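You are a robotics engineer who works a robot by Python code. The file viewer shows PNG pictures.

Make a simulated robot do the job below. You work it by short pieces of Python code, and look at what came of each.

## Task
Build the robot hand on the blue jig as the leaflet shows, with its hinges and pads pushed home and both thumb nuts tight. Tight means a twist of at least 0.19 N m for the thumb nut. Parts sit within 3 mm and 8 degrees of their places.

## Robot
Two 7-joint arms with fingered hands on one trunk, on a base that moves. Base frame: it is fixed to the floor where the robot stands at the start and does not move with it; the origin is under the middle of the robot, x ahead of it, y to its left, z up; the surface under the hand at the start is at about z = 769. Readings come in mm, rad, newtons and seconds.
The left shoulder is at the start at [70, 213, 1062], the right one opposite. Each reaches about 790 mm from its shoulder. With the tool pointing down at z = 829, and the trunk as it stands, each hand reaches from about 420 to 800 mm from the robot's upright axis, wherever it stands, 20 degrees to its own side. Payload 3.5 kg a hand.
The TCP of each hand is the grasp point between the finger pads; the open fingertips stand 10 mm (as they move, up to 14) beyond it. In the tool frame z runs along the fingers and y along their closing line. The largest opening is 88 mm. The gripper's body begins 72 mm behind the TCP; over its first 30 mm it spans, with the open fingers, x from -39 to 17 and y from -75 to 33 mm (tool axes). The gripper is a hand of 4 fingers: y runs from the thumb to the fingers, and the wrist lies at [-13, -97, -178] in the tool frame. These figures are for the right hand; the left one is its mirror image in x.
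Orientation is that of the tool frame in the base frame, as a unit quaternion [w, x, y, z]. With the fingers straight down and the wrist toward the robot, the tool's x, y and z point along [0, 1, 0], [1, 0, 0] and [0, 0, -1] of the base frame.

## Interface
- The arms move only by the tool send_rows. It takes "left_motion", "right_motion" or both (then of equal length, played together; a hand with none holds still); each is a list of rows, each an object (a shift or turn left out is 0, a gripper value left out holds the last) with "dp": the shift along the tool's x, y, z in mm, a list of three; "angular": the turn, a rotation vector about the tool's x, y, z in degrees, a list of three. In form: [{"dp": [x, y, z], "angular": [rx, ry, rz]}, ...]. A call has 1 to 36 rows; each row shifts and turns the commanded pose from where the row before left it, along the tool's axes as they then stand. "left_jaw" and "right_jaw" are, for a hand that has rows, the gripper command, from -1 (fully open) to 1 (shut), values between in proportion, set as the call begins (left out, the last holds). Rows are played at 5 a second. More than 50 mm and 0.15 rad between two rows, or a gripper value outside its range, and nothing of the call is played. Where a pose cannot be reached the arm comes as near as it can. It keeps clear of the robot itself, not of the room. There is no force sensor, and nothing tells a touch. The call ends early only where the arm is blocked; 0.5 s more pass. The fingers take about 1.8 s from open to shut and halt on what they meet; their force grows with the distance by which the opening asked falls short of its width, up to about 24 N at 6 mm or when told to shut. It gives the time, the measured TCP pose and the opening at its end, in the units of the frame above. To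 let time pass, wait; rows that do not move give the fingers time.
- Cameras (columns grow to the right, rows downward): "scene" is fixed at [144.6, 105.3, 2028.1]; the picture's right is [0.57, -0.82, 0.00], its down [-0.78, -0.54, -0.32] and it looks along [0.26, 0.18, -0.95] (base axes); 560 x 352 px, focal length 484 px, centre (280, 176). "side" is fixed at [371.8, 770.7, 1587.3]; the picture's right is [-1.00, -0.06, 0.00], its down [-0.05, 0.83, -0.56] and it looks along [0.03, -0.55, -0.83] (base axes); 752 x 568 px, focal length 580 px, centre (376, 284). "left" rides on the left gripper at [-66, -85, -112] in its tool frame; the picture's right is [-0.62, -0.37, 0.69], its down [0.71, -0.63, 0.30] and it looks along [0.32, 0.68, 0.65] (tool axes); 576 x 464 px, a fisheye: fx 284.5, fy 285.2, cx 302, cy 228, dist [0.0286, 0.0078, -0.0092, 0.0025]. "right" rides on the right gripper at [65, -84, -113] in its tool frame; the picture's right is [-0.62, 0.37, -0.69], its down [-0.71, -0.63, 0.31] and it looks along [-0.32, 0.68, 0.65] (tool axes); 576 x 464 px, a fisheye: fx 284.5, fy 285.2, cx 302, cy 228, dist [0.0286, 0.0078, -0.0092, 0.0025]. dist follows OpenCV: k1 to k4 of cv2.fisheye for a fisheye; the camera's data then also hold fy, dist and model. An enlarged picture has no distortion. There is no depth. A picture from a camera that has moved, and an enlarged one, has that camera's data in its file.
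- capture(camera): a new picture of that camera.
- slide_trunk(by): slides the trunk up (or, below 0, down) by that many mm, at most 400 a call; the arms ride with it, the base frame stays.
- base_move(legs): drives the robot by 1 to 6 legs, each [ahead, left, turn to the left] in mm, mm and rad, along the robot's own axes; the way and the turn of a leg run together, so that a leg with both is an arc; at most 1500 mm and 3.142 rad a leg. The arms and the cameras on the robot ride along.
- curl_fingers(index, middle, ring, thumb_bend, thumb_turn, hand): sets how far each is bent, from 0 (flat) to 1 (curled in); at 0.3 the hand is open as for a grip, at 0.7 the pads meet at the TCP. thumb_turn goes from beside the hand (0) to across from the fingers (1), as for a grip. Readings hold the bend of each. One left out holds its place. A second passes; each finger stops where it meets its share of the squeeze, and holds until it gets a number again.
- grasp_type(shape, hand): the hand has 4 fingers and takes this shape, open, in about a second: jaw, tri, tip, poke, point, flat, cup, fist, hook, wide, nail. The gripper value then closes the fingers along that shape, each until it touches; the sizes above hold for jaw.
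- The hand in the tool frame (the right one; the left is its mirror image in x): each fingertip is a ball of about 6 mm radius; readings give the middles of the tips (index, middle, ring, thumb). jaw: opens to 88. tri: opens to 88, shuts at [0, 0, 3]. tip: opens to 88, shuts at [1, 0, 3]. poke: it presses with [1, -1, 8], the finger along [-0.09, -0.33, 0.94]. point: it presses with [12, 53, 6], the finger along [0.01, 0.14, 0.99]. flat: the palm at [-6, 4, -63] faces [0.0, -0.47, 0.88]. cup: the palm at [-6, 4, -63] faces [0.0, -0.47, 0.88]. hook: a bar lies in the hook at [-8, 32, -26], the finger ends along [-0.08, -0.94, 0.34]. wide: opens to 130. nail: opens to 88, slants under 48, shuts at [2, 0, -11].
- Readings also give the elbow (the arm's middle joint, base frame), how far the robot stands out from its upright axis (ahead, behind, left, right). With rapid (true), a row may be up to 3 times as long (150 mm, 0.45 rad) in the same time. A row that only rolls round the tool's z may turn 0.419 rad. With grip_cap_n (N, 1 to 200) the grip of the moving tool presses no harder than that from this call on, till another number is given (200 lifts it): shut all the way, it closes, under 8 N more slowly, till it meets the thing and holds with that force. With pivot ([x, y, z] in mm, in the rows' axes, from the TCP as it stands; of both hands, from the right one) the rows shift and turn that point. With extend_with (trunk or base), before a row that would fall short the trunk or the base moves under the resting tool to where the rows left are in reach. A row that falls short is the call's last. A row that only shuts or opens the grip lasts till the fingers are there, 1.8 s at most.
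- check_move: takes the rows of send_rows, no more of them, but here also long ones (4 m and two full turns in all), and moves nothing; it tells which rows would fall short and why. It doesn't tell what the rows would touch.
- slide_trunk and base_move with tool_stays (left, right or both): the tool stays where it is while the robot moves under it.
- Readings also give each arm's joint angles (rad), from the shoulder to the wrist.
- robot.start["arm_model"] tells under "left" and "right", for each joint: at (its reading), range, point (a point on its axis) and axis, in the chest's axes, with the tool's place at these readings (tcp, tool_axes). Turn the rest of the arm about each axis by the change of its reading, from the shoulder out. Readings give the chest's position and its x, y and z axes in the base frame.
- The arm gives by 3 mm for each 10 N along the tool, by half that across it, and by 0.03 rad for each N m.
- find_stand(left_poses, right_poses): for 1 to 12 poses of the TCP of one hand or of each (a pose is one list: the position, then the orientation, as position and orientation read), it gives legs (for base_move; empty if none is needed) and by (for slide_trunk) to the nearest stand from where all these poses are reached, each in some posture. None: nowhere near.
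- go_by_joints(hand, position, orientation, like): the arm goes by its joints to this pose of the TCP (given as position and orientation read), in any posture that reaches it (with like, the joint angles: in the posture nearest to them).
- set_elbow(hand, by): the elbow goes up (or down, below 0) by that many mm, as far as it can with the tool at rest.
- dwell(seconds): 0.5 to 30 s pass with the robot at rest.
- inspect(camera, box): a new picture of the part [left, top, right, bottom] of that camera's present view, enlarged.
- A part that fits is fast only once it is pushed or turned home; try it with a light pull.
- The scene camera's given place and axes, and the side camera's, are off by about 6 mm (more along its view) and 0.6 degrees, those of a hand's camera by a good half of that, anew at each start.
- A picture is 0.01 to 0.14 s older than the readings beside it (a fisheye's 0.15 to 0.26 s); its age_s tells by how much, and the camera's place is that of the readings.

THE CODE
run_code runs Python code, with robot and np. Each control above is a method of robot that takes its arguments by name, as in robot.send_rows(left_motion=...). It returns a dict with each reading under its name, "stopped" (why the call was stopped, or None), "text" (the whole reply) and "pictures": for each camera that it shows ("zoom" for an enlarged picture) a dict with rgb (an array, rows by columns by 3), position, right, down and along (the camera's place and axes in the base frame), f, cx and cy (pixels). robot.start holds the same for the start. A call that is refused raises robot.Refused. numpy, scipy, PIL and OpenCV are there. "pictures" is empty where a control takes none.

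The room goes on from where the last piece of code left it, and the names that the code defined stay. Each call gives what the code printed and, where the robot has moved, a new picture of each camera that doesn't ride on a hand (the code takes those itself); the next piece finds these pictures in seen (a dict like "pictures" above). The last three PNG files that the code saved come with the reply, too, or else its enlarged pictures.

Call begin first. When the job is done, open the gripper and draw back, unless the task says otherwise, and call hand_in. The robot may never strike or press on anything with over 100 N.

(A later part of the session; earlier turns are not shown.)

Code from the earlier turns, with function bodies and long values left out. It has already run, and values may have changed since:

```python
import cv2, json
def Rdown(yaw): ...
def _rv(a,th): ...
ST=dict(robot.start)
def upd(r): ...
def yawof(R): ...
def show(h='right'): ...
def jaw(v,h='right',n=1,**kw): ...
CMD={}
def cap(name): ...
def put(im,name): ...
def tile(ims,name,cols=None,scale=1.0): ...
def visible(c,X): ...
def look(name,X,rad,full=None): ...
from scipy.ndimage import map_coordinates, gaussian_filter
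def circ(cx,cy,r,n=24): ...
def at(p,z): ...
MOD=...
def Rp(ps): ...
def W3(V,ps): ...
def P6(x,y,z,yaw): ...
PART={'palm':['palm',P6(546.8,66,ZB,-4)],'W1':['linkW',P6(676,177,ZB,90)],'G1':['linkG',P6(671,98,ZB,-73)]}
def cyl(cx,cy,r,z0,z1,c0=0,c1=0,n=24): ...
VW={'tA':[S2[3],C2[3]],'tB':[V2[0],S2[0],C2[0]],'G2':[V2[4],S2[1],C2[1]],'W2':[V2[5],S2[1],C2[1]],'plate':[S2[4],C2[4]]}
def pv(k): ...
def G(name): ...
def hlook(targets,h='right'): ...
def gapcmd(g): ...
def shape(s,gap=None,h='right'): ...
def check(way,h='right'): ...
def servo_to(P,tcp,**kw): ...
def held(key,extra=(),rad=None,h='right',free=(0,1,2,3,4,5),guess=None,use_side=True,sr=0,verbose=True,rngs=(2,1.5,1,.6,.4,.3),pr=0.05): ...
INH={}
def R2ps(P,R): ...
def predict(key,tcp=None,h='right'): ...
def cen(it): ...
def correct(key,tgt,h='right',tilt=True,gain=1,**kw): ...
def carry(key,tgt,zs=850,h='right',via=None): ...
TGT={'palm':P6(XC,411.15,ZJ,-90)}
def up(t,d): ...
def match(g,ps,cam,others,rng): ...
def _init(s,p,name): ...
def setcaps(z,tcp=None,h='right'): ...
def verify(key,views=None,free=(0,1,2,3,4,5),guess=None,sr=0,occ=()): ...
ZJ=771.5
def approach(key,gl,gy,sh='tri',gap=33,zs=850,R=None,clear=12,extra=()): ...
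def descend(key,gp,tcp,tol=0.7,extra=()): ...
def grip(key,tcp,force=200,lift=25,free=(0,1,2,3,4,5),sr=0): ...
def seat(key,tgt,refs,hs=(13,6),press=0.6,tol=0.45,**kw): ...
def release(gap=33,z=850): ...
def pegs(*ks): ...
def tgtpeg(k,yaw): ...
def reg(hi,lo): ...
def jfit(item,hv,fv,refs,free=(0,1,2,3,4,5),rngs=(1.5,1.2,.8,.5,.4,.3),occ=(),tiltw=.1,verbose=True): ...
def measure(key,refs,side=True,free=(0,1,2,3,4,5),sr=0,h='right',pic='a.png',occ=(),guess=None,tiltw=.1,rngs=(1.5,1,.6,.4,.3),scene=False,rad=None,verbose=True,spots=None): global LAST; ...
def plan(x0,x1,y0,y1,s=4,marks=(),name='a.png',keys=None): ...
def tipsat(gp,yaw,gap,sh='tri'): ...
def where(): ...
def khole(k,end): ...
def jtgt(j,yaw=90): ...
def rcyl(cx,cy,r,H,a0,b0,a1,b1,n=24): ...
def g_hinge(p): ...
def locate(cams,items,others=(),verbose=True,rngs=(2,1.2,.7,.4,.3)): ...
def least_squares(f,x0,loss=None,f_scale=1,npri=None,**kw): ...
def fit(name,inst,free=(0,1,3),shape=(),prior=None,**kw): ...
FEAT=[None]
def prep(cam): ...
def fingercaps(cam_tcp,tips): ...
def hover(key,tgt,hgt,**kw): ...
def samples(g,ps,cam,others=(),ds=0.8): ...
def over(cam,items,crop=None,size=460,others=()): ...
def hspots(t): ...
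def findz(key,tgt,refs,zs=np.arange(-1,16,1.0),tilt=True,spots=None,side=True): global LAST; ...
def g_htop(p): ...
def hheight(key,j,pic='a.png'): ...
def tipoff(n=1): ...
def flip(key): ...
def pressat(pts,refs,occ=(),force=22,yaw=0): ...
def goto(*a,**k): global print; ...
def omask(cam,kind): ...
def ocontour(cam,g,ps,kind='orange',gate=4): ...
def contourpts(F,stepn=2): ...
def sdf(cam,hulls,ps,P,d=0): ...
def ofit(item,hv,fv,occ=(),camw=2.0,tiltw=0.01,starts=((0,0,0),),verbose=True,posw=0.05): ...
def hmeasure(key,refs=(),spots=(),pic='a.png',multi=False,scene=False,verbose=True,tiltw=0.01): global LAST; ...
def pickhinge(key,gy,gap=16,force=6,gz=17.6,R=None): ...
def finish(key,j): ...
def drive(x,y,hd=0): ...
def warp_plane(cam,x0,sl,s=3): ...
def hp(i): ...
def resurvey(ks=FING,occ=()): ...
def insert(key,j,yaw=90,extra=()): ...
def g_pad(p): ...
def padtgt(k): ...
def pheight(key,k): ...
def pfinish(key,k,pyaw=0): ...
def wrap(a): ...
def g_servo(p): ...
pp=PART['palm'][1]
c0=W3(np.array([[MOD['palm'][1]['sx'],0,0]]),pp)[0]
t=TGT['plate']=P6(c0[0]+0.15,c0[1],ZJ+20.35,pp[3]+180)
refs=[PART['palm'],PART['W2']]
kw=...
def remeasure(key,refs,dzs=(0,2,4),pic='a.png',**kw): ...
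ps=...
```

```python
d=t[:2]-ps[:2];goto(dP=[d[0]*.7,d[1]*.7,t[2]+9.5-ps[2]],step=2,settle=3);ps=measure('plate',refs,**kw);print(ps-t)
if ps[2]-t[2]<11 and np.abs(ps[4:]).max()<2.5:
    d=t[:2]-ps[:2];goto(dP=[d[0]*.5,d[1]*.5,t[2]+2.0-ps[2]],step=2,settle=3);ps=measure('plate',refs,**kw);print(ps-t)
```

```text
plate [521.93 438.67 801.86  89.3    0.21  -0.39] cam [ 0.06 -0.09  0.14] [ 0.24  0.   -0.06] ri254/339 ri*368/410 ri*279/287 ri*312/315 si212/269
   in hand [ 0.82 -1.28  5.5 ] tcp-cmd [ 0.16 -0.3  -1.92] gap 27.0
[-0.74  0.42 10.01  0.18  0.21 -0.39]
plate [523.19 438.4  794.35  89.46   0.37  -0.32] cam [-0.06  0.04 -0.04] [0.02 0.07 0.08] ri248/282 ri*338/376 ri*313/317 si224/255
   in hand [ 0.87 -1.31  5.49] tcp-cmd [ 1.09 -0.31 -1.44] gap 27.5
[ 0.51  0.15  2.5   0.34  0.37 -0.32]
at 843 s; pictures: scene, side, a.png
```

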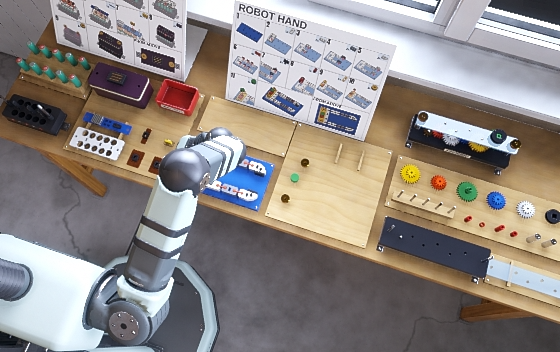

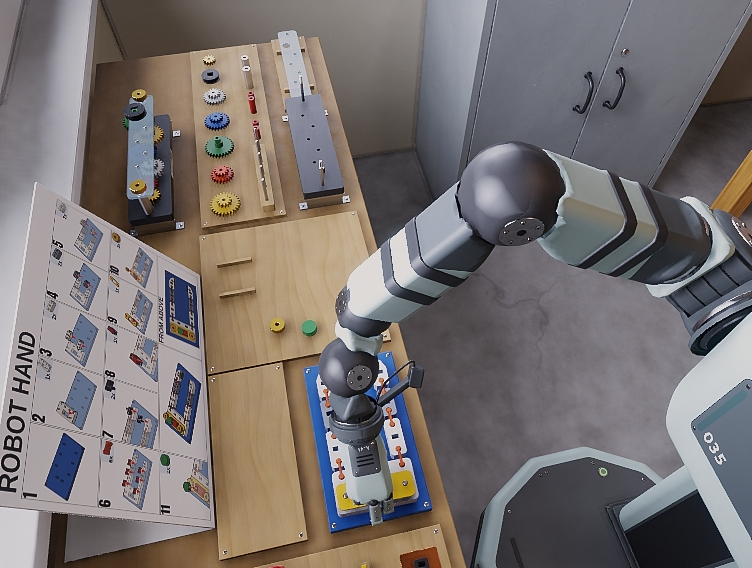

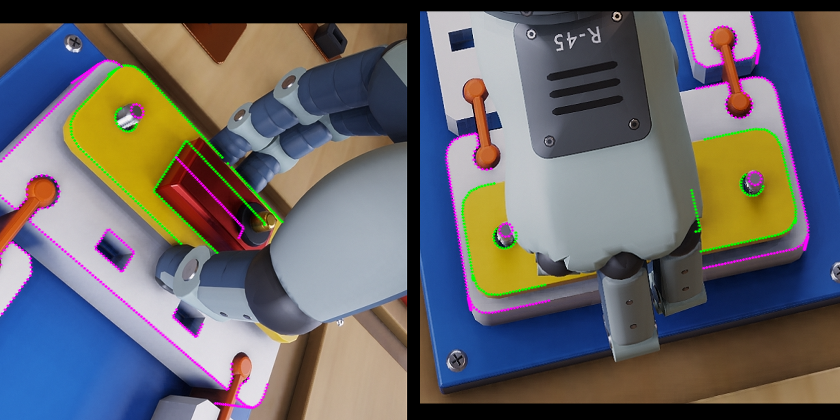

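```python
jaw(gapcmd(44));upd(robot.dwell(seconds=.5));goto(dP=[0,0,30],step=8);goto([None,None,860])
goto([520,370,845],0,settle=3)
ps=PART['plate'][1];ps[:]=t
Z=hlook([([522,438,800],62),([482,438,800],16),([562,438,800],16)]);tcp=locate(Z,[PART['palm'],PART['W1']],[PART['plate'],PART['servo']])
s=setcaps(look('side',[522,438,800],60),tcp)
fit('palm',[[PART['palm'][1],[s]]],others=[(G(PART[k][0]),PART[k][1]) for k in('plate','servo','h1','h2')],rngs=(1,.6,.4))
fit('plate',[[ps,Z[:1]+[s]]],free=(0,1,2,3,4,5),others=[(G('servo'),PART['servo'][1])],prior=[.02]*6)
ims=[Z[2],s]
goto([560,90,825],0,settle=3)
N=hlook([(PART['n1'][1][:3]+[0,0,7],16),(PART['spool'][1][:3]+[0,0,7],16)])
tile([Z[2],over(s,[PART['plate']],size=576),N[0],N[1]],'a.png',cols=2,scale=.8)
```

```text
locate [-0.6   0.86 -0.79] [(689, 665), (170, 158), (139, 127)] TCP [519.92 370.37 844.22] yaw -0.53 tcp-cmd [-0.08  0.37 -0.78]
palm [[522.1, 411.1, 771.5, -90.88, 0.0, 0.0]] [('side', 607, 583)]
plate [[523.17, 438.7, 792.52, 89.0, 0.36, 0.16]] [('right', 480, 452), ('side', 481, 460)]
at 854 s; pictures: scene, side, a.png
```

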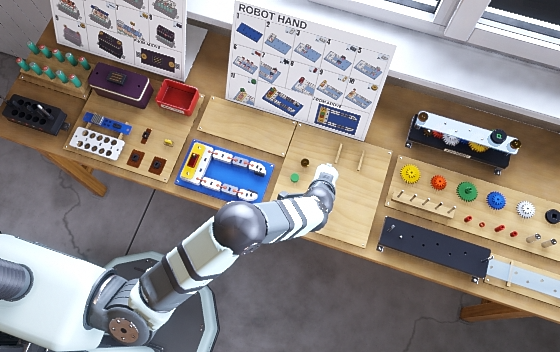

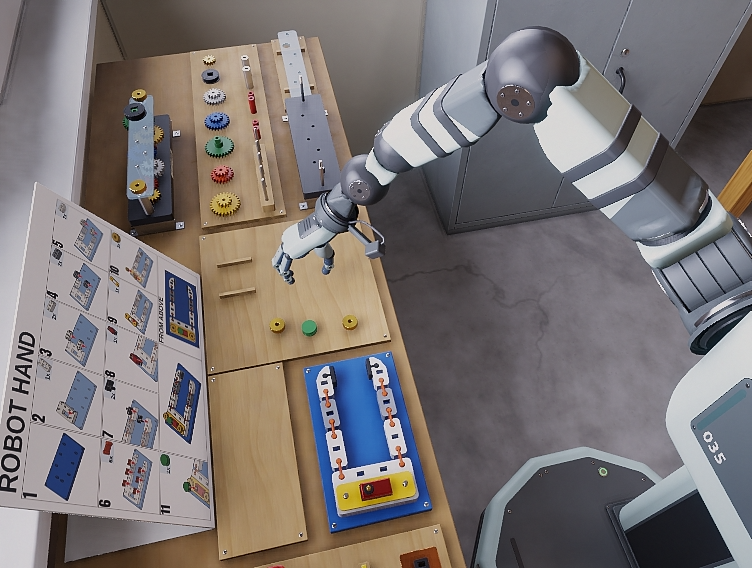

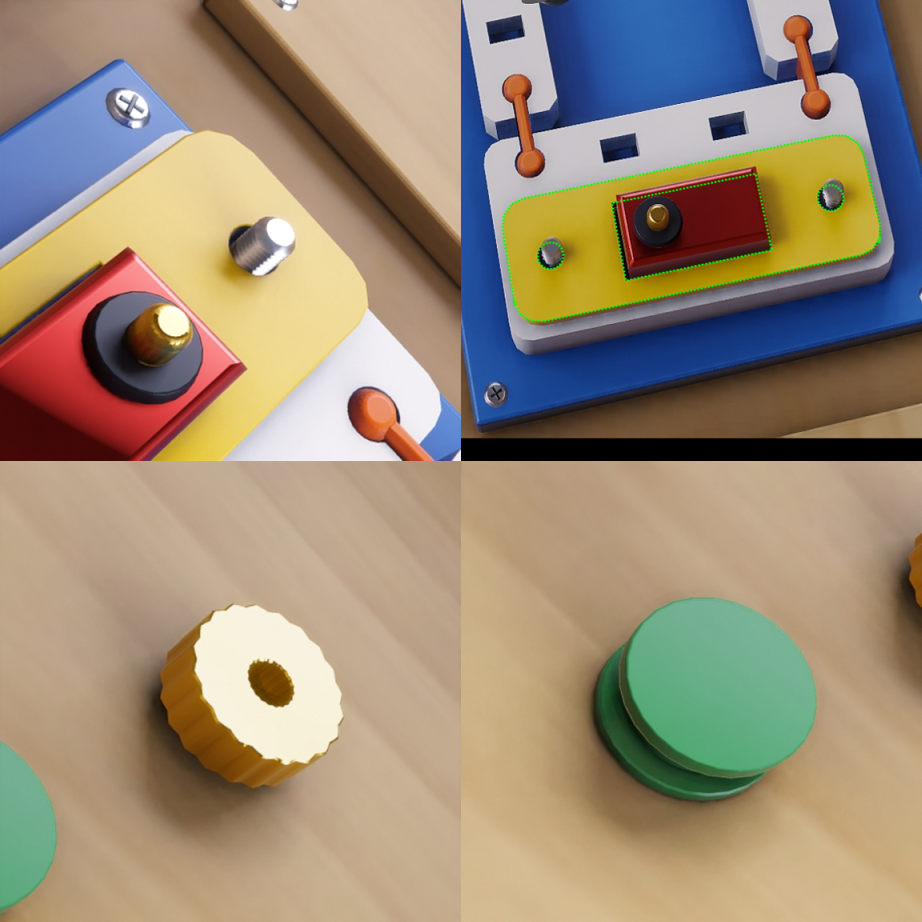

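```python
def knurl(cam,ps,H=14.44,plot=False):
    a=np.radians(np.arange(0,360,1.0));rr=np.arange(10.3,13.3,.05)
    P=np.stack(np.broadcast_arrays(np.cos(a)[:,None]*rr,np.sin(a)[:,None]*rr,H),-1);p6=ps.copy();p6[3]=0
    uv=(cam.proj(W3(P.reshape(-1,3),p6))-.5).reshape(360,-1,2).astype(np.float32);FEAT[0]=None
    im=cv2.remap(prep(cam),uv[...,0],uv[...,1],cv2.INTER_LINEAR);g=np.linalg.norm(im[:,2:]-im[:,:-2],axis=2);return rr[1:-1][gaussian_filter(g,(1,1)).argmax(1)]
rk=knurl(N[0],PART['n1'][1]);F=np.fft.rfft(rk-rk.mean())/180;k=np.abs(F[8:]).argmax()+8;print(k,abs(F[k]),np.degrees(-np.angle(F[k]))/k,rk.mean())
NK=int(k)
def g_nut(p):
    a=np.radians(np.arange(2*NK)*180/NK);r=np.where(np.arange(2*NK)%2==0,p['R'],p['R2']);o=np.c_[r*np.cos(a),r*np.sin(a)]
    return {'loops':[at(o,p['H']),at(circ(0,0,p['r']),p['H']),at(o,p['z0'])],'hulls':[],'solids':[(o*.985,[circ(0,0,p['r'])],p['z0']+.2,p['H']-.1)],'ds':0.6}
MOD['nut']=[g_nut,dict(R=12.1,R2=11.4,r=3.6,H=14.44,z0=4.5)]
PART['n1'][1][3]=np.degrees(-np.angle(F[k]))/k
vs=[N[0]]+VW['n1'][:2]
locate(N,[PART['n1'],PART['spool']])
fit('nut',[[PART['n1'][1],vs]],shape=list(MOD['nut'][1]),rngs=(1.2,1,.6,.4,.3))
def g_spool(p):
    R=p['R'];return {'loops':[at(circ(0,0,R-p['c'],36),p['H'])],'hulls':[cyl(0,0,R,p['H']-p['t1'],p['H'],0,p['c'],36),cyl(0,0,R,0,p['t0'],p['c'],0,36)],'solids':[(circ(0,0,R-.3),[],p['H']-p['t1'],p['H']-.3)]}
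MOD['spool']=[g_spool,dict(R=12.03,c=0.3,H=12.1,t1=2,t0=2)]
fit('spool',[[PART['spool'][1],[N[1]]+VW['spool'][:2]]],free=(0,1),shape=['R','H','t1','t0'],rngs=(1,.6,.4,.3))
tile([over(v,[PART['n1']],size=330) for v in vs]+[over(N[1],[PART['spool']],size=330)],'a.png')
```

```text
20 0.18901675413255584 -5.279702459598561 11.840277777777798
locate [ 0.08 -0.53 -0.37] [(182, 143), (122, 112)] TCP [557.03  89.41 825.04] yaw -0.28 tcp-cmd [-2.97 -0.59  0.04]
nut [[620.99, 148.62, 768.4, -5.37, 0.0, 0.0]] [('right', 231, 206), ('right', 227, 211), ('side', 231, 200)]
{'R': 12.09, 'R2': 11.53, 'r': 3.68, 'H': 14.3, 'z0': 5.04}
spool [[571.76, 162.1, 768.4, 0.0, 0.0, 0.0]] [('right', 238, 165), ('right', 234, 151), ('side', 238, 126)]
{'R': 12.17, 'H': 11.8, 't1': -0.04, 't0': 0.55}
at 854 s; pictures: a.png
```

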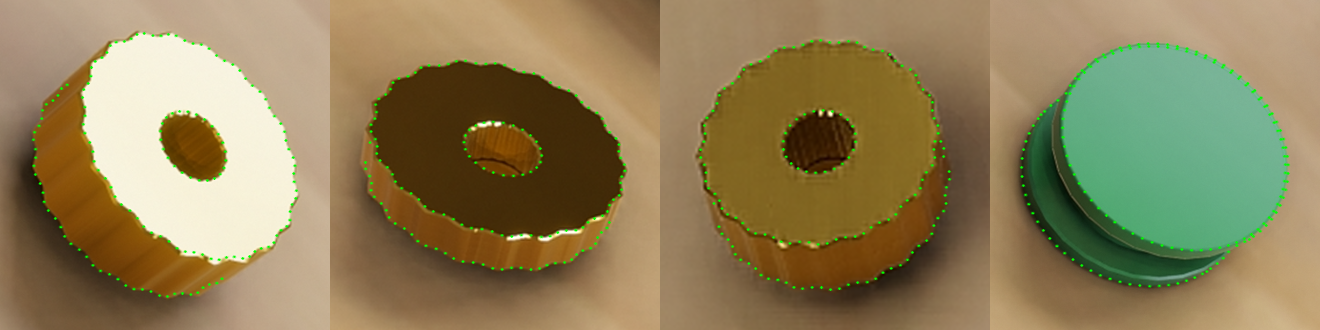

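```python
MOD['spool'][1].update(R=12.05,H=12,t1=2,t0=2,c=0.3);PART['spool'][1][:2]=[571.7,162.1]
goto([560,150,860],60);drive(100,450)
gp,tcp,Z=approach('n1',[0,0,13.4],95,gap=34)
tcp,Z=descend('n1',gp,tcp,tol=0.9)
key='n1';INH[key]=(tcp[1].T@(PART[key][1][:3]-tcp[0]),tcp[1].T@Rp(PART[key][1]))
jaw(1,grip_cap_n=8);rr=upd(robot.dwell(seconds=1));print(rr['right_fingertips'])
goto(dP=[0,0,20],step=5,settle=3)
measure('n1',[],tiltw=.02,rngs=(2.5,2,1.5,1,.6,.4),pic='b.png')
goto([None,None,865],step=12);goto([570,200,865],100)
drive(85,640)
def stud(end):
    p=MOD['palm'][1];W=W3(np.array([[p['sx'],s*p['sy'],18+p['sh']] for s in(1,-1)]),PART['palm'][1]);return W[0] if end=='F' else W[1]
ZP=792.5+4.57;print(stud('F'),stud('N'))
def ntgt(key,end,yaw):
    R=Rdown(yaw)@INH[key][1];return P6(*stud(end)[:2],ZP,R2ps(np.zeros(3),R)[3])
t=TGT['n1']=ntgt('n1','F',108)
refs=[PART['plate'],PART['palm']];kw=dict(tiltw=.03,rngs=(2,1.5,1,.6,.4),spots=[np.array([540,415,789.]),np.array([485,430,795.])],occ=[PART['h1'],PART['h2'],PART['servo']])
carry('n1',up(t,16),zs=865);ps=measure('n1',refs,**kw)
```

```text
at [ 98.14 450.78   0.  ]
every row is in reach
locate [ 0.97 -0.73  0.41] [(141, 131)] TCP [621.21 147.07 800.42] yaw 94.49 tcp-cmd [ 0.22 -1.55 -0.28]
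locate [ 0.16 -0.06  0.09] [(134, 121)] TCP [621.38 148.67 797.63] yaw 94.50 tcp-cmd [ 0.61 -1.51 -0.35]
locate [ 0.17 -0.01  0.42] [(135, 121)] TCP [620.21 149.36 781.53] yaw 94.56 tcp-cmd [-0.17 -0.77 -0.62]
locate [-1.2   0.92 -0.06] [(145, 132)] TCP [621.94 147.7  782.26] yaw 94.46 tcp-cmd [ 0.78 -1.68 -0.16]
locate [-0.56 -0.91 -0.25] [(144, 133)] TCP [621.95 149.83 781.72] yaw 94.58 tcp-cmd [ 1.75 -0.48 -0.24]
[[7.8, 11.5, 4.2], [-8.0, 11.1, 2.2], [-21.0, -5.4, -53.4], [-1.3, -17.8, 2.3]]
nut [619.88 148.01 787.19  -1.72  -1.11  -3.58] cam [ 0.26  0.68 -0.41] [-0.02  0.01  0.  ] ri146/159 si9/12
   in hand [ 0.56 -0.78 14.32] tcp-cmd [ 0.13 -1.42 -0.45] gap 13.5
at [ 85.85 639.1    0.  ]
[562.61 437.63 805.11] [482.42 438.86 805.11]
nut [562.02 438.91 812.95   7.98   1.3   -0.87] cam [ 0.   -0.27 -0.03] [ 0.61  0.03 -0.06] ri116/154 ri*72/97 ri*214/283 ri*238/299
   in hand [ 0.7  -0.35 14.81] tcp-cmd [-0.38  0.82  0.36] gap 13.8
at 879 s; pictures: scene, side, b.png, a.png
```

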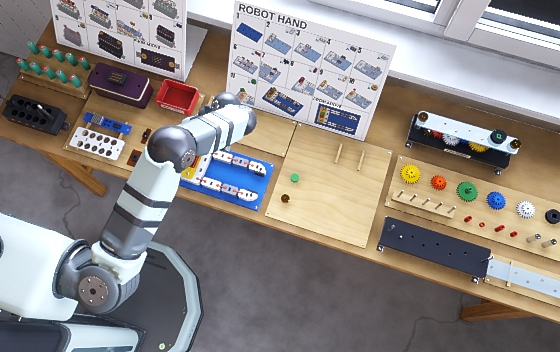

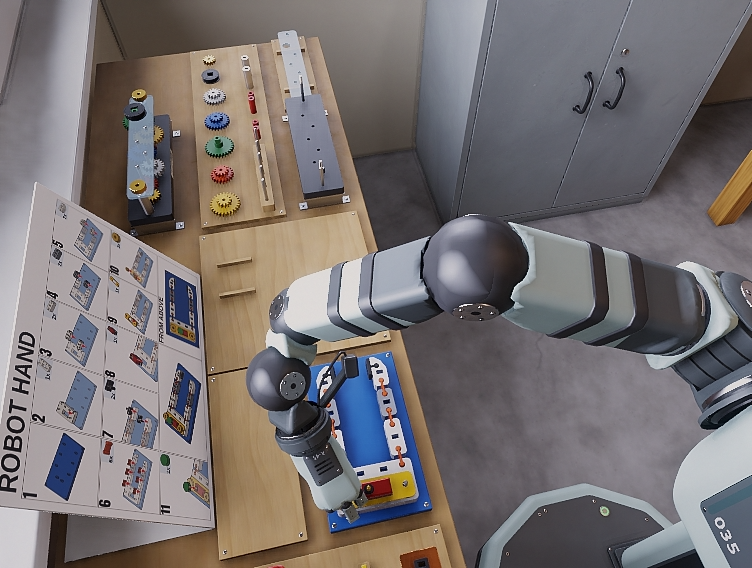

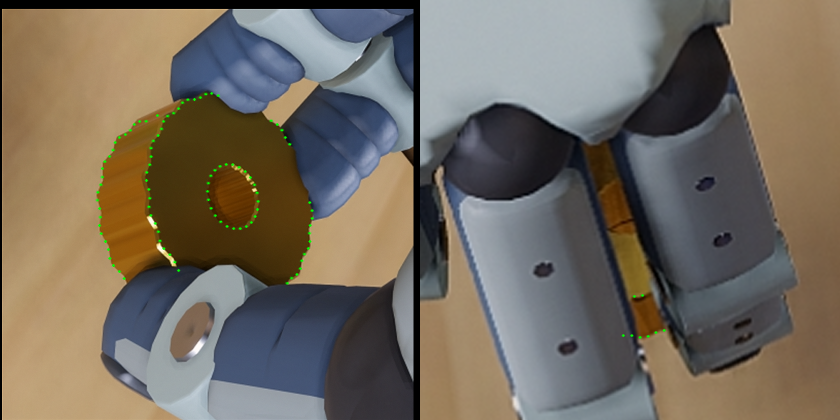

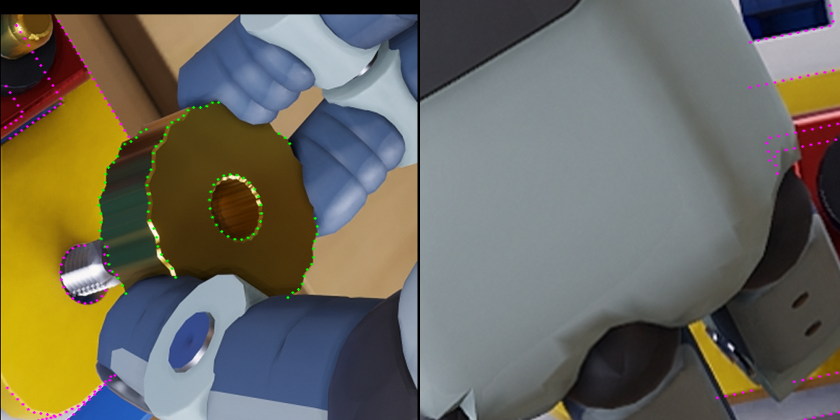

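```python
kw['side']=False
def ncorrect(key,t,hgt,**k):
    a=up(t,hgt);a[3]=PART[key][1][3];return correct(key,a,**k)
for i in range(3):
    ncorrect('n1',t,9.8);ps=measure('n1',refs,pic=None,**kw)
    if np.linalg.norm(ps[:2]-t[:2])<0.6 and np.abs(ps[4:]).max()<1.5:break
d=t[:2]-ps[:2];goto(dP=[d[0]*.7,d[1]*.7,t[2]+5.5-ps[2]],step=1.5,settle=3);ps=measure('n1',refs,**kw);print(ps-t)
```

```text
nut [562.92 437.35 806.66   7.98   0.26   0.04] cam [-0.02 -0.26  0.08] [ 0.42 -0.06 -0.18] ri111/152 ri*64/90 ri*210/277 ri*260/309
   in hand [ 0.59 -0.13 15.04] tcp-cmd [-0.06  0.31  0.39] gap 13.8
nut [562.76 437.9  801.76   9.2    0.85  -1.19] cam [ 0.14 -0.23 -0.05] [ 0.66  0.24 -0.16] ri118/151 ri*43/77 ri*212/285 ri*196/289
   in hand [ 0.11 -0.14 14.87] tcp-cmd [-0.44  0.46 -0.56] gap 13.8
[ 0.14  0.27  4.69 -2.58  0.85 -1.19]
at 882 s; pictures: scene, side, a.png
```

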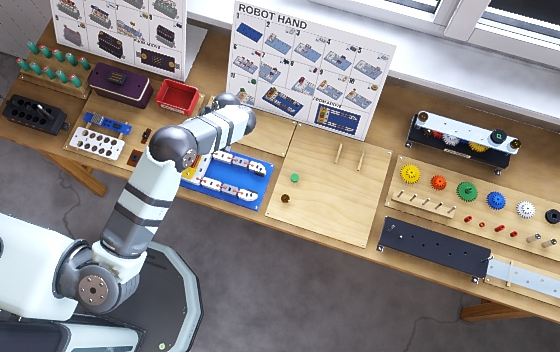

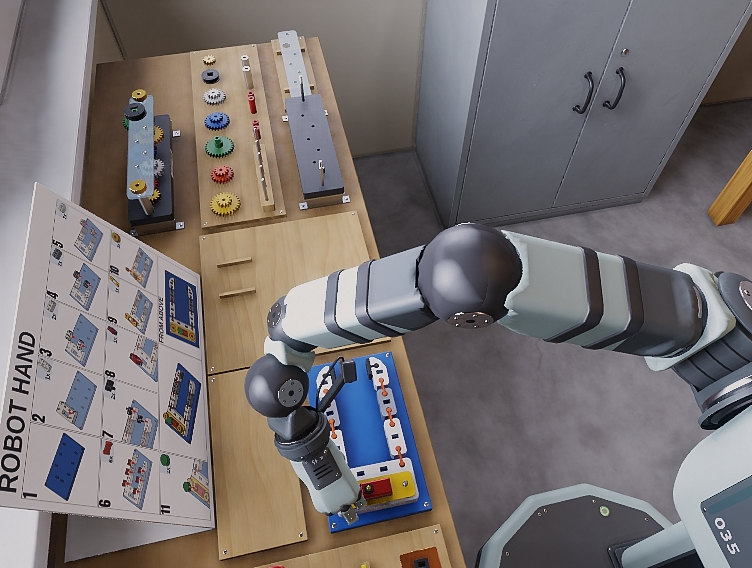

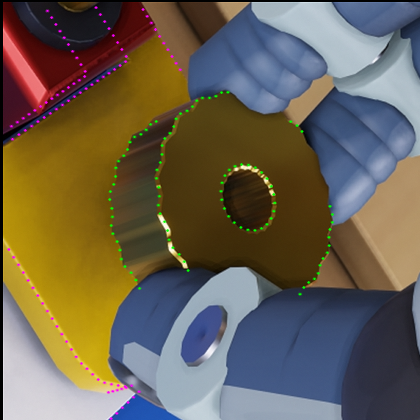

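```python
for i in range(4):
    goto(dP=[0,0,-1.5],settle=3);ps=measure('n1',refs,**kw);e=LAST[0][0].tcp[0][2]-CMD['right'][0][2];print('   height %.2f'%(ps[2]-ZP))
    if e>1.0: break
```

```text
nut [563.01 438.33 799.55   9.96   1.25  -1.8 ] cam [ 0.07 -0.04 -0.2 ] [ 0.25  0.17 -0.06] ri122/153 ri*44/75 ri*208/281 ri*188/288
   in hand [-0.04  0.16 14.64] tcp-cmd [-0.25  0.64 -1.48] gap 13.8
   height 2.48
nut [563.09 438.34 799.57   9.9    0.99  -2.11] cam [ 0.09 -0.11 -0.03] [ 0.61  0.2  -0.03] ri119/151 ri*65/72 ri*237/283 ri*235/291
   in hand [ 0.15  0.18 14.35] tcp-cmd [-0.03  0.64 -0.26] gap 13.8
   height 2.50
nut [563.09 438.48 799.36   9.87   1.16  -2.03] cam [ 0.13 -0.06 -0.13] [ 0.48  0.29 -0.02] ri117/149 ri*47/71 ri*222/273 ri*237/294
   in hand [ 0.04  0.17 13.86] tcp-cmd [-0.18  0.75  0.54] gap 13.9
   height 2.29
nut [563.09 438.53 799.38   9.99   1.22  -2.06] cam [ 0.07 -0.03 -0.15] [ 0.43  0.2  -0.02] ri113/145 ri*60/70 ri*230/277 ri*246/303
   in hand [ 0.05  0.16 13.38] tcp-cmd [-0.22  0.8   1.58] gap 13.5
   height 2.31
at 886 s; pictures: scene, side, a.png
```

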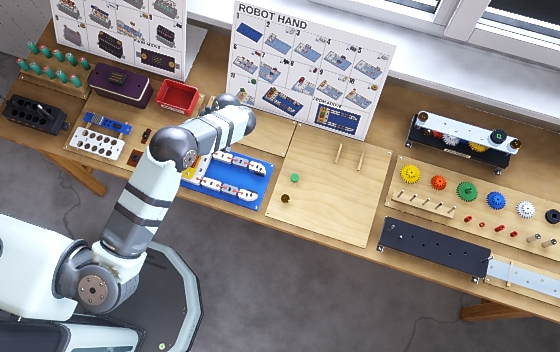

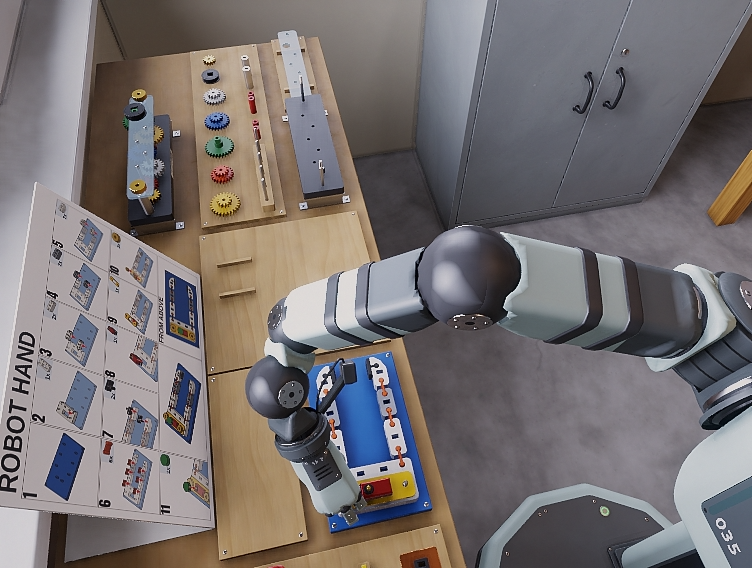

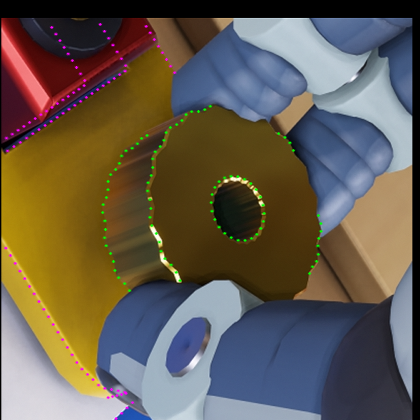

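```python
def turn(dyaw,axis,astep=6,dz=0,**k):
    P,R=CMD['right'];dR=_rv([0,0,1],np.radians(dyaw));a=np.array([axis[0],axis[1],P[2]])
    return goto(a+dR@(P-a)+[0,0,dz],R=dR@R,astep=astep,settle=3,**k)
def axcmd(key): P,R=CMD['right'];return (P+R@INH[key][0])[:2]
goto(dP=[-0.3,-0.5,1.0],settle=1)
for i in range(3):
    turn(-20,axcmd('n1'));ps=measure('n1',refs,**kw);print('   height %.2f'%(ps[2]-ZP),'hand yaw %.1f'%yawof(LAST[0][0].tcp[1]),ST['right_fingertips'])
```

```text
nut [563.43 438.29 799.42  -7.59   0.97  -2.18] cam [ 0.01 -0.12  0.03] [0.52 0.02 0.04] ri115/150 ri*35/41 ri*205/267 ri*262/340
   in hand [-0.46  0.57 13.98] tcp-cmd [-0.08  0.66  1.25] gap 13.3
   height 2.35 hand yaw 87.7 [[6.6, 12.1, 4.2], [-6.8, 12.2, 3.6], [-21.0, -4.1, -54.5], [-0.4, -16.7, 2.3]]
nut [563.73 438.01 799.18 -27.33  -0.78  -1.92] cam [ 0.2  -0.04 -0.17] [-0.01  0.42 -0.04] ri112/150 ri*47/48 ri*246/259 ri*305/388
   in hand [-0.46  0.45 13.7 ] tcp-cmd [0.4  0.62 0.74] gap 13.3
   height 2.11 hand yaw 67.8 [[6.6, 12.1, 4.2], [-6.8, 12.2, 3.6], [-21.0, -4.1, -54.5], [-0.4, -16.7, 2.3]]
nut [562.94 437.66 799.61 -47.12  -0.44   0.39] cam [ 0.03  0.19 -0.16] [-0.41  0.18  0.06] ri154/164 ri*50/79 ri*228/255 ri*356/460
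   in hand [ 0.34  0.04 13.22] tcp-cmd [0.38 0.15 0.63] gap 13.2
   height 2.54 hand yaw 47.7 [[6.9, 13.0, 3.6], [-6.8, 12.2, 3.6], [-21.0, -4.1, -54.5], [-0.4, -16.7, 2.3]]
at 891 s; pictures: scene, side, a.png
```

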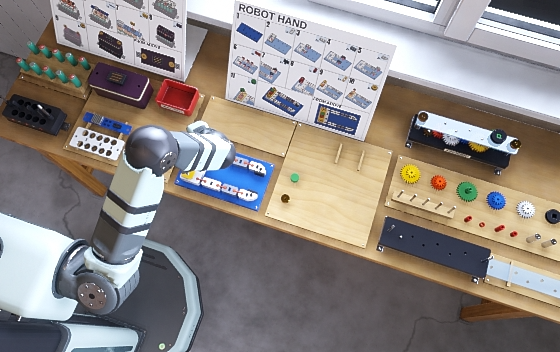

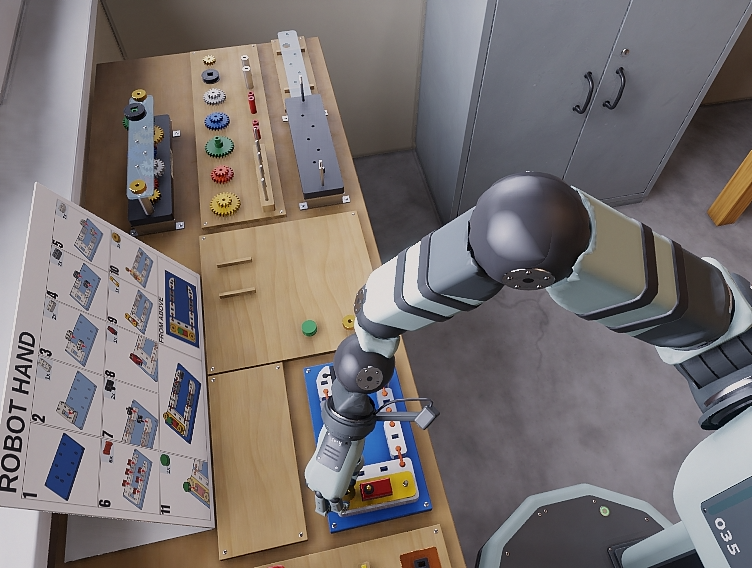

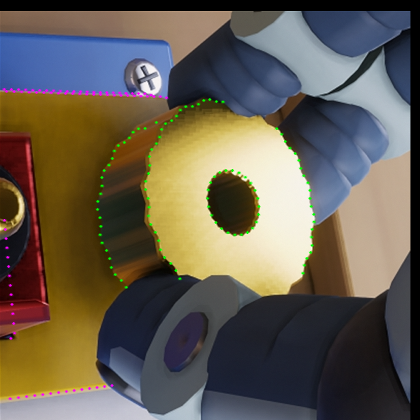

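```python
def nstate(key,end,pic=None,zguess=None):
    nm,ps=PART[key];c=cap('right');X=np.r_[stud(end)[:2],ZP+10]
    Z=[setcaps(look('right',X,20,c))]+[setcaps(look('right',x,30,c)) for x in NSP[end] if visible(c,x)]
    occ=[PART[k] for k in('plate','servo','h1','h2')]
    locate(Z,[PART['palm']],occ+[PART[key]],verbose=False)
    oth=[(G('servo'),PART['servo'][1])];best=None
    for dy in (0,4.5,9,13.5):
        a=P6(*stud(end)[:2],ps[2] if zguess is None else zguess,dy);q=fit('nut',[[a,Z[:1]]],free=(0,1,2,3),rngs=(1.2,.6,.3),prior=[1.5,1.5,0,0,0,0],others=oth,verbose=False)
        g=G('nut');m=match(g,a,Z[0],oth,.3);r=((Z[0].proj(W3(m['X'],a))-m['q'])*m['n']).sum(1)/m['sc'];sc=np.exp(-(r/.1)**2).sum()
        if best is None or sc>best[0]: best=(sc,a,q)
    ps[:]=best[1];P,R=Z[0].tcp;INH[key]=(R.T@(ps[:3]-P),R.T@Rp(ps))
    global LAST;LAST=(Z,[])
    if pic: put(over(Z[0],[PART[key],('palm',PART['palm'][1],(255,0,255))],crop=(X,22),size=420,others=[(G(n),p) for n,p in occ]),pic)
    return dict(h=ps[2]-ZP,ph=(ps[3]-yawof(R))%18,yaw=yawof(R),off=(P-np.r_[stud(end)[:2],ps[2]]),sc=best[0],e=P-CMD['right'][0],nyaw=ps[3]%18)
NSP={'F':[np.array([535,412,789.]),np.array([490,412,789.])],'N':[np.array([480,412,789.]),np.array([515,412,789.])]}
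def stroke(key,end,y0,y1,force=8,gz=13.0,push=0.8,pic=None):
    jaw(gapcmd(28))
    ax=axcmd(key);turn(y0-yawof(CMD['right'][1]),ax,astep=8,dz=push+0.3)
    a=nstate(key,end);P,R=LAST[0][0].tcp
    want=np.r_[stud(end)[:2],PART[key][1][2]+gz]-R@[0.1,0.3,0];d=want-P
    goto(dP=d*0.8 if np.linalg.norm(d)>0.7 else [0,0,0],jaw=1,grip_cap_n=force,settle=6)
    b=nstate(key,end)
    turn(y1-y0,axcmd(key),dz=-push)
    c=nstate(key,end,pic)
    print('h %.2f>%.2f phase %.1f>%.1f slip %.1f  off'%(b['h'],c['h'],b['ph'],c['ph'],(c['ph']-b['ph']+9)%18-9),c['off'],'sc %d %d'%(b['sc'],c['sc']),'gap',ST['right_finger_gap'],np.array(ST['right_fingertips'])[[0,1,3]].ravel())
    return b,c
print(nstate('n1','F'))
for i in range(4): b,c=stroke('n1','F',108,48,pic='a.png')
```

```text
{'h': np.float64(3.074487268138455), 'ph': np.float64(13.082855314100144), 'yaw': np.float64(47.65148534087862), 'off': array([ 1.18, -1.05, 13.02]), 'sc': np.float64(117.21504774537839), 'e': array([ 0.23, -0.03,  1.03]), 'nyaw': np.float64(6.734340654978768)}
h 3.45>1.97 phase 7.9>12.5 slip 4.6  off [ 0.44 -1.38 10.73] sc 104 101 gap 18.4 [  7.2  15.6   2.8  -7.8  13.1   3.4   0.2 -13.7   1.3]
h 3.13>2.53 phase 5.9>11.7 slip 5.8  off [-1.4  -0.04 12.55] sc 92 124 gap 17.1 [  7.7  14.5   3.7  -7.   15.1   2.8  -1.  -15.2   1.3]
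h 3.30>2.40 phase 5.1>9.8 slip 4.7  off [-0.95  0.39 13.38] sc 88 119 gap 16.4 [  8.3  11.9   3.9  -7.6  14.1   2.8  -0.1 -16.4   1.7]
h 2.56>2.25 phase 3.7>3.8 slip 0.1  off [ 0.31  0.02 12.53] sc 110 110 gap 16.6 [  6.5  12.4   2.8  -7.   12.8   3.3   0.  -15.5   2.2]
at 927 s; pictures: scene, side, a.png
```

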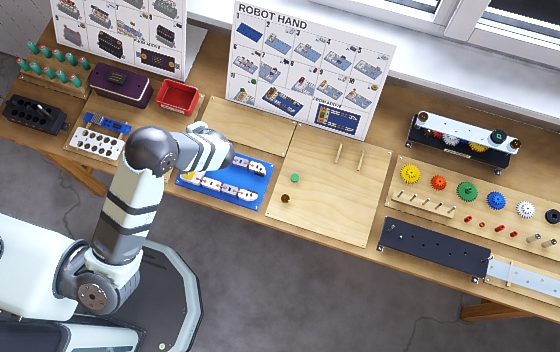

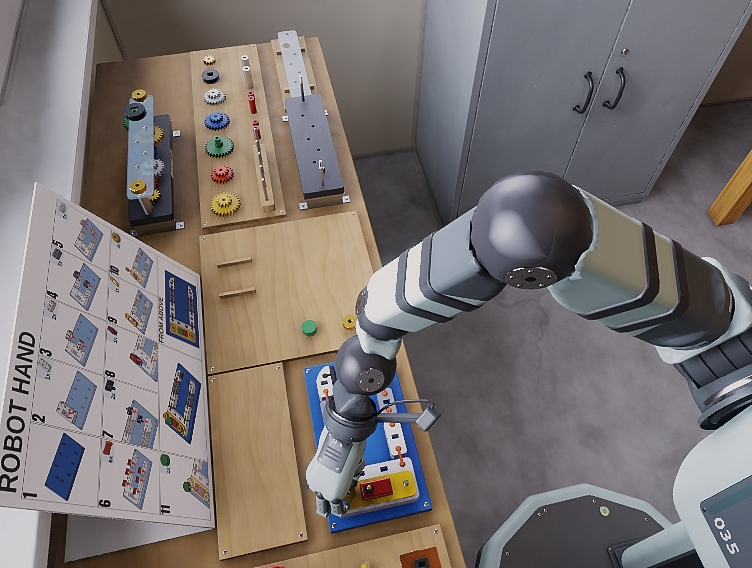

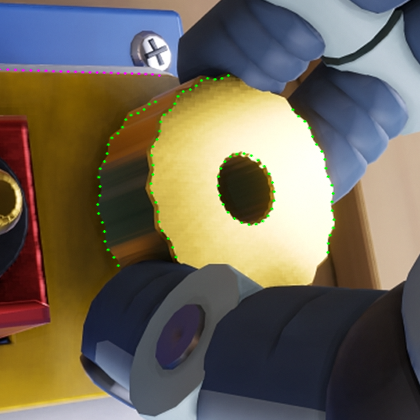

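```python
def nlook(key,end,pic='a.png'):
    jaw(gapcmd(28));P0,R0=[x.copy() for x in CMD['right']]
    goto(dP=[0,0,30],step=10);S_=stud(end);goto([S_[0]-15,375,845],0,settle=3)
    s=setcaps(look('side',[522,438,800],60));occ=[(G(PART[k][0]),PART[k][1]) for k in('servo','h1','h2')]+[(G('nut'),PART[k][1]) for k in NUTS]
    fit('palm',[[PART['palm'][1],[s]]],others=occ+[(G('plate'),PART['plate'][1])],rngs=(1.2,.8,.5,.4),verbose=False)
    fit('plate',[[PART['plate'][1],[s]]],others=occ,rngs=(1.2,.8,.5,.4),verbose=False)
    X=np.r_[stud(end)[:2],ZP+10];Z=hlook([(X,22),([522,412,789],35)]);tcp=locate(Z,[PART['palm']],[PART[k] for k in ['plate','servo','h1','h2']+NUTS],verbose=False)
    s2=setcaps(look('side',X,30),tcp);best=None
    for dz in(0,1.5,3):
      for dy in (0,6,12):
        a=P6(*stud(end)[:2],ZP+dz,dy);q=fit('nut',[[a,[Z[0],s2]]],free=(0,1,2,3,4,5),rngs=(1.2,.6,.3),prior=[0,0,0,0,.05,.05],others=occ[:1],verbose=False);sc=sum(x[2] for x in q)
        if best is None or sc>best[0]: best=(sc,a,q)
    PART[key][1][:]=best[1];pl=PART['plate'][1].copy();Zp=hlook([([522,438,797],60)]);Zp[0].C=Z[0].C.copy();fit('plate',[[pl,Zp+[s]]],free=(0,1,2,3,4,5),others=occ,prior=[.02]*6,rngs=(1,.6,.4),verbose=False)
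    print(key,'pose',best[1],'height %.2f'%(best[1][2]-ZP),'off stud',best[1][:2]-stud(end)[:2],best[2],'plate',pl,'palm',PART['palm'][1][:4])
    if pic: tile([over(v,[PART[key]],crop=(X,22),size=420) for v in(Z[0],s2)],pic)
    return P0,R0
def nback(P0,R0):
    goto([P0[0],P0[1],None],R=R0);goto(P0,step=10,settle=2)
NUTS=['n1'];back=nlook('n1','F')
```

```text
n1 pose [561.56 438.22 799.86  -2.44  -0.02   0.29] height 2.79 off stud [-0.24 -0.05] [('right', 227, 217), ('side', 230, 159)] plate [522.14 438.45 792.48  89.56   0.33   0.01] palm [521.56 411.33 771.5  -90.28]
at 933 s; pictures: scene, side, a.png
```

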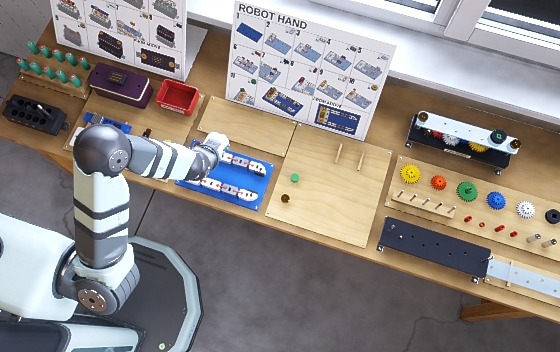

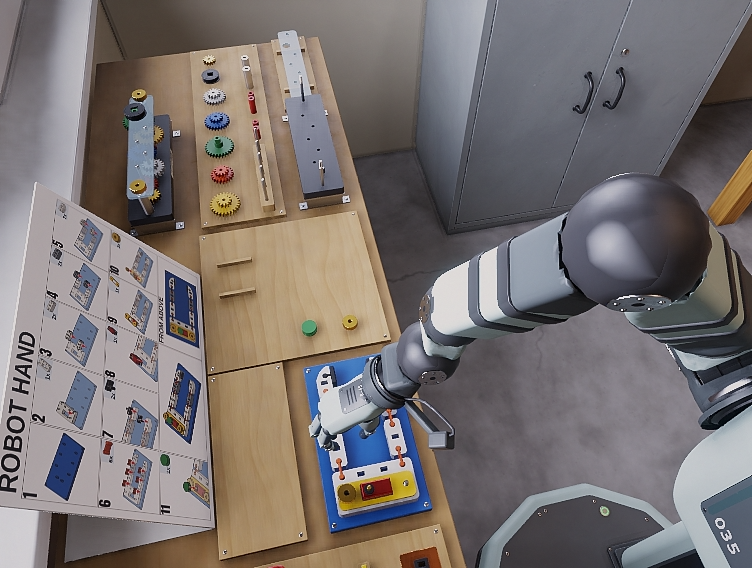

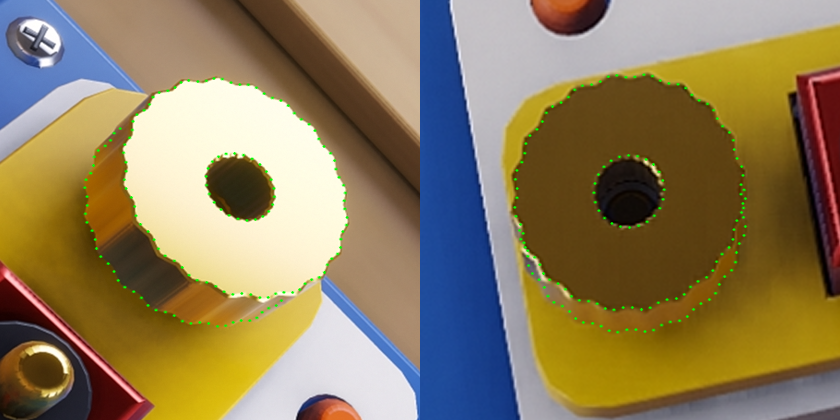

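```python
def ngrab(key,end,yaw,force=8,gz=13.0):
    R=Rdown(yaw);want=np.r_[stud(end)[:2],PART[key][1][2]+gz]-R@[0.1,0.3,0]
    if np.linalg.norm(CMD['right'][0][:2]-want[:2])>5:
        goto([want[0],want[1],None],R=R);goto(want+[0,0,22],step=10,settle=3);nstate(key,end);goto(dP=want-LAST[0][0].tcp[0],step=6,settle=3)
    z=PART[key][1][2];nstate(key,end);want[2]=z+gz;d=want-LAST[0][0].tcp[0]
    if np.linalg.norm(d)>0.7: goto(dP=d*0.9,settle=3)
    jaw(1,grip_cap_n=force);upd(robot.dwell(seconds=.5));return nstate(key,end)
def pr(a): print('yaw %.1f nut %.1f phase %.1f h %.2f sc %d'%(a['yaw'],a['nyaw'],a['ph'],a['h'],a['sc']),'off',a['off'],'e',a['e'],np.array(ST['right_fingertips'])[[0,1,3]].ravel())
pr(ngrab('n1','F',108))
goto(dP=[0,0,-1.5],settle=2);pr(nstate('n1','F'))
for i in range(5): turn(-6,axcmd('n1'));pr(nstate('n1','F'))
turn(-30,axcmd('n1'));pr(nstate('n1','F','a.png'))
```

```text
yaw 107.3 nut 15.5 phase 16.2 h 2.45 sc 91 off [ 0.6  -0.33 12.9 ] e [-0.29 -0.8  -3.81] [  6.6  14.6   2.6  -8.3  12.4   3.4   0.4 -15.3   2. ]
yaw 107.3 nut 15.6 phase 16.3 h 2.63 sc 97 off [ 0.46 -0.02 12.53] e [-0.44 -0.49 -2.51] [  6.9  14.5   2.6  -8.3  12.4   3.4   0.4 -15.3   2. ]
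yaw 101.9 nut 15.4 phase 3.5 h 2.59 sc 101 off [ 0.52 -0.23 12.44] e [-0.35 -0.62 -2.63] [  6.9  14.5   2.6  -8.3  12.4   3.4  -1.1 -14.8   2. ]
yaw 95.7 nut 10.7 phase 5.0 h 2.43 sc 107 off [ 0.33 -0.34 12.54] e [-0.49 -0.65 -2.7 ] [  6.9  14.5   2.6  -8.3  12.4   3.4  -1.1 -14.8   2. ]
yaw 89.7 nut 2.6 phase 2.9 h 2.19 sc 100 off [ 0.85 -0.35 12.9 ] e [ 0.09 -0.62 -2.58] [  6.9  14.5   2.6  -7.5  13.    2.6  -0.5 -14.7   2. ]
yaw 83.8 nut 15.2 phase 3.4 h 2.22 sc 113 off [ 0.57 -0.65 12.87] e [-0.12 -0.81 -2.57] [  6.9  14.5   2.6  -7.5  13.    2.6  -1.7 -14.5   1.7]
yaw 77.9 nut 9.2 phase 3.4 h 2.17 sc 108 off [ 0.65 -0.69 12.87] e [ 0.05 -0.78 -2.62] [  6.9  14.5   2.6  -7.5  13.    2.6   0.5 -15.    2.2]
yaw 47.7 nut 16.0 phase 4.3 h 1.87 sc 121 off [-0.14 -0.32 13.01] e [-0.15 -0.13 -2.79] [  6.9  14.5   2.6  -7.5  13.    2.6  -1.  -14.7   2.3]
at 949 s; pictures: scene, side, a.png
```

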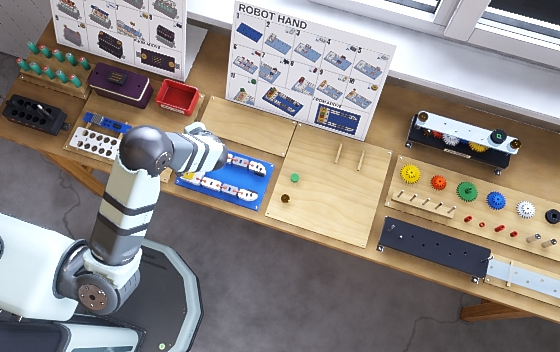

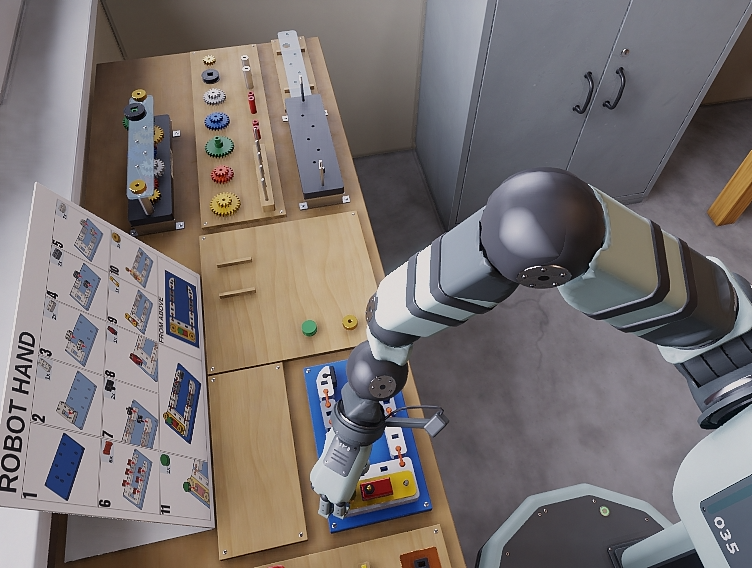

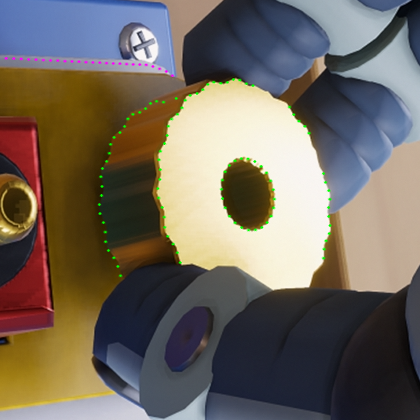

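```python
def stroke(key,end,y0,y1,force=8,gz=13.0,push=1.0,pic=None):
    jaw(gapcmd(28))
    turn(y0-yawof(CMD['right'][1]),axcmd(key),astep=8,dz=push)
    b=ngrab(key,end,y0,force,gz)
    turn(y1-y0,axcmd(key),dz=-push)
    c=nstate(key,end,pic)
    print('h %.2f>%.2f nut %.1f>%.1f lag %.1f  off'%(b['h'],c['h'],b['nyaw'],c['nyaw'],(c['ph']-b['ph']+4)%18-4),c['off'],'e',c['e']-b['e'],'gap',ST['right_finger_gap'],np.array(ST['right_fingertips'])[[0,1,3]].ravel())
    return b,c
for i in range(5): b,c=stroke('n1','F',111,46)
back=nlook('n1','F')
```

```text
h 2.70>1.97 nut 15.6>6.5 lag 1.5  off [-1.41 -0.22 11.9 ] e [-0.59  0.07  0.14] gap 17.5 [  7.8  14.2   2.9  -8.   14.9   3.3   0.1 -15.4   1.9]
h 2.00>1.40 nut 6.5>14.7 lag 1.2  off [-0.65  0.16 11.99] e [0.06 0.34 0.04] gap 16.7 [  6.3  13.7   2.6  -8.   12.8   3.1  -0.9 -16.3   2. ]
h 1.80>2.05 nut 14.3>8.6 lag 5.1  off [ 0.25 -1.16 11.94] e [-0.4  -0.88  0.23] gap 18.2 [  8.1  13.8   3.3  -8.1  12.1   2.5   0.2 -16.3   2.2]
h 2.89>1.11 nut 9.6>3.5 lag 4.5  off [-0.77 -0.33 13.24] e [-0.45 -0.28  0.12] gap 14.5 [  8.7  12.5   3.5  -6.9  15.5   3.6  -0.2 -15.1   3.2]
h 1.10>1.24 nut 2.4>10.8 lag 1.6  off [ 0.79 -1.08 12.09] e [-0.16 -0.56  0.44] gap 14.8 [  6.8  13.9   3.6  -7.   12.1   3.2   0.6 -15.9   3.4]
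n1 pose [561.39 437.86 798.71  10.73  -0.15   0.25] height 1.64 off stud [-0.25 -0.08] [('right', 227, 215), ('side', 230, 157)] plate [522.01 438.21 792.29  89.89   0.29  -0.18] palm [521.55 410.78 771.5  -89.99]
at 1003 s; pictures: scene, side, a.png
```

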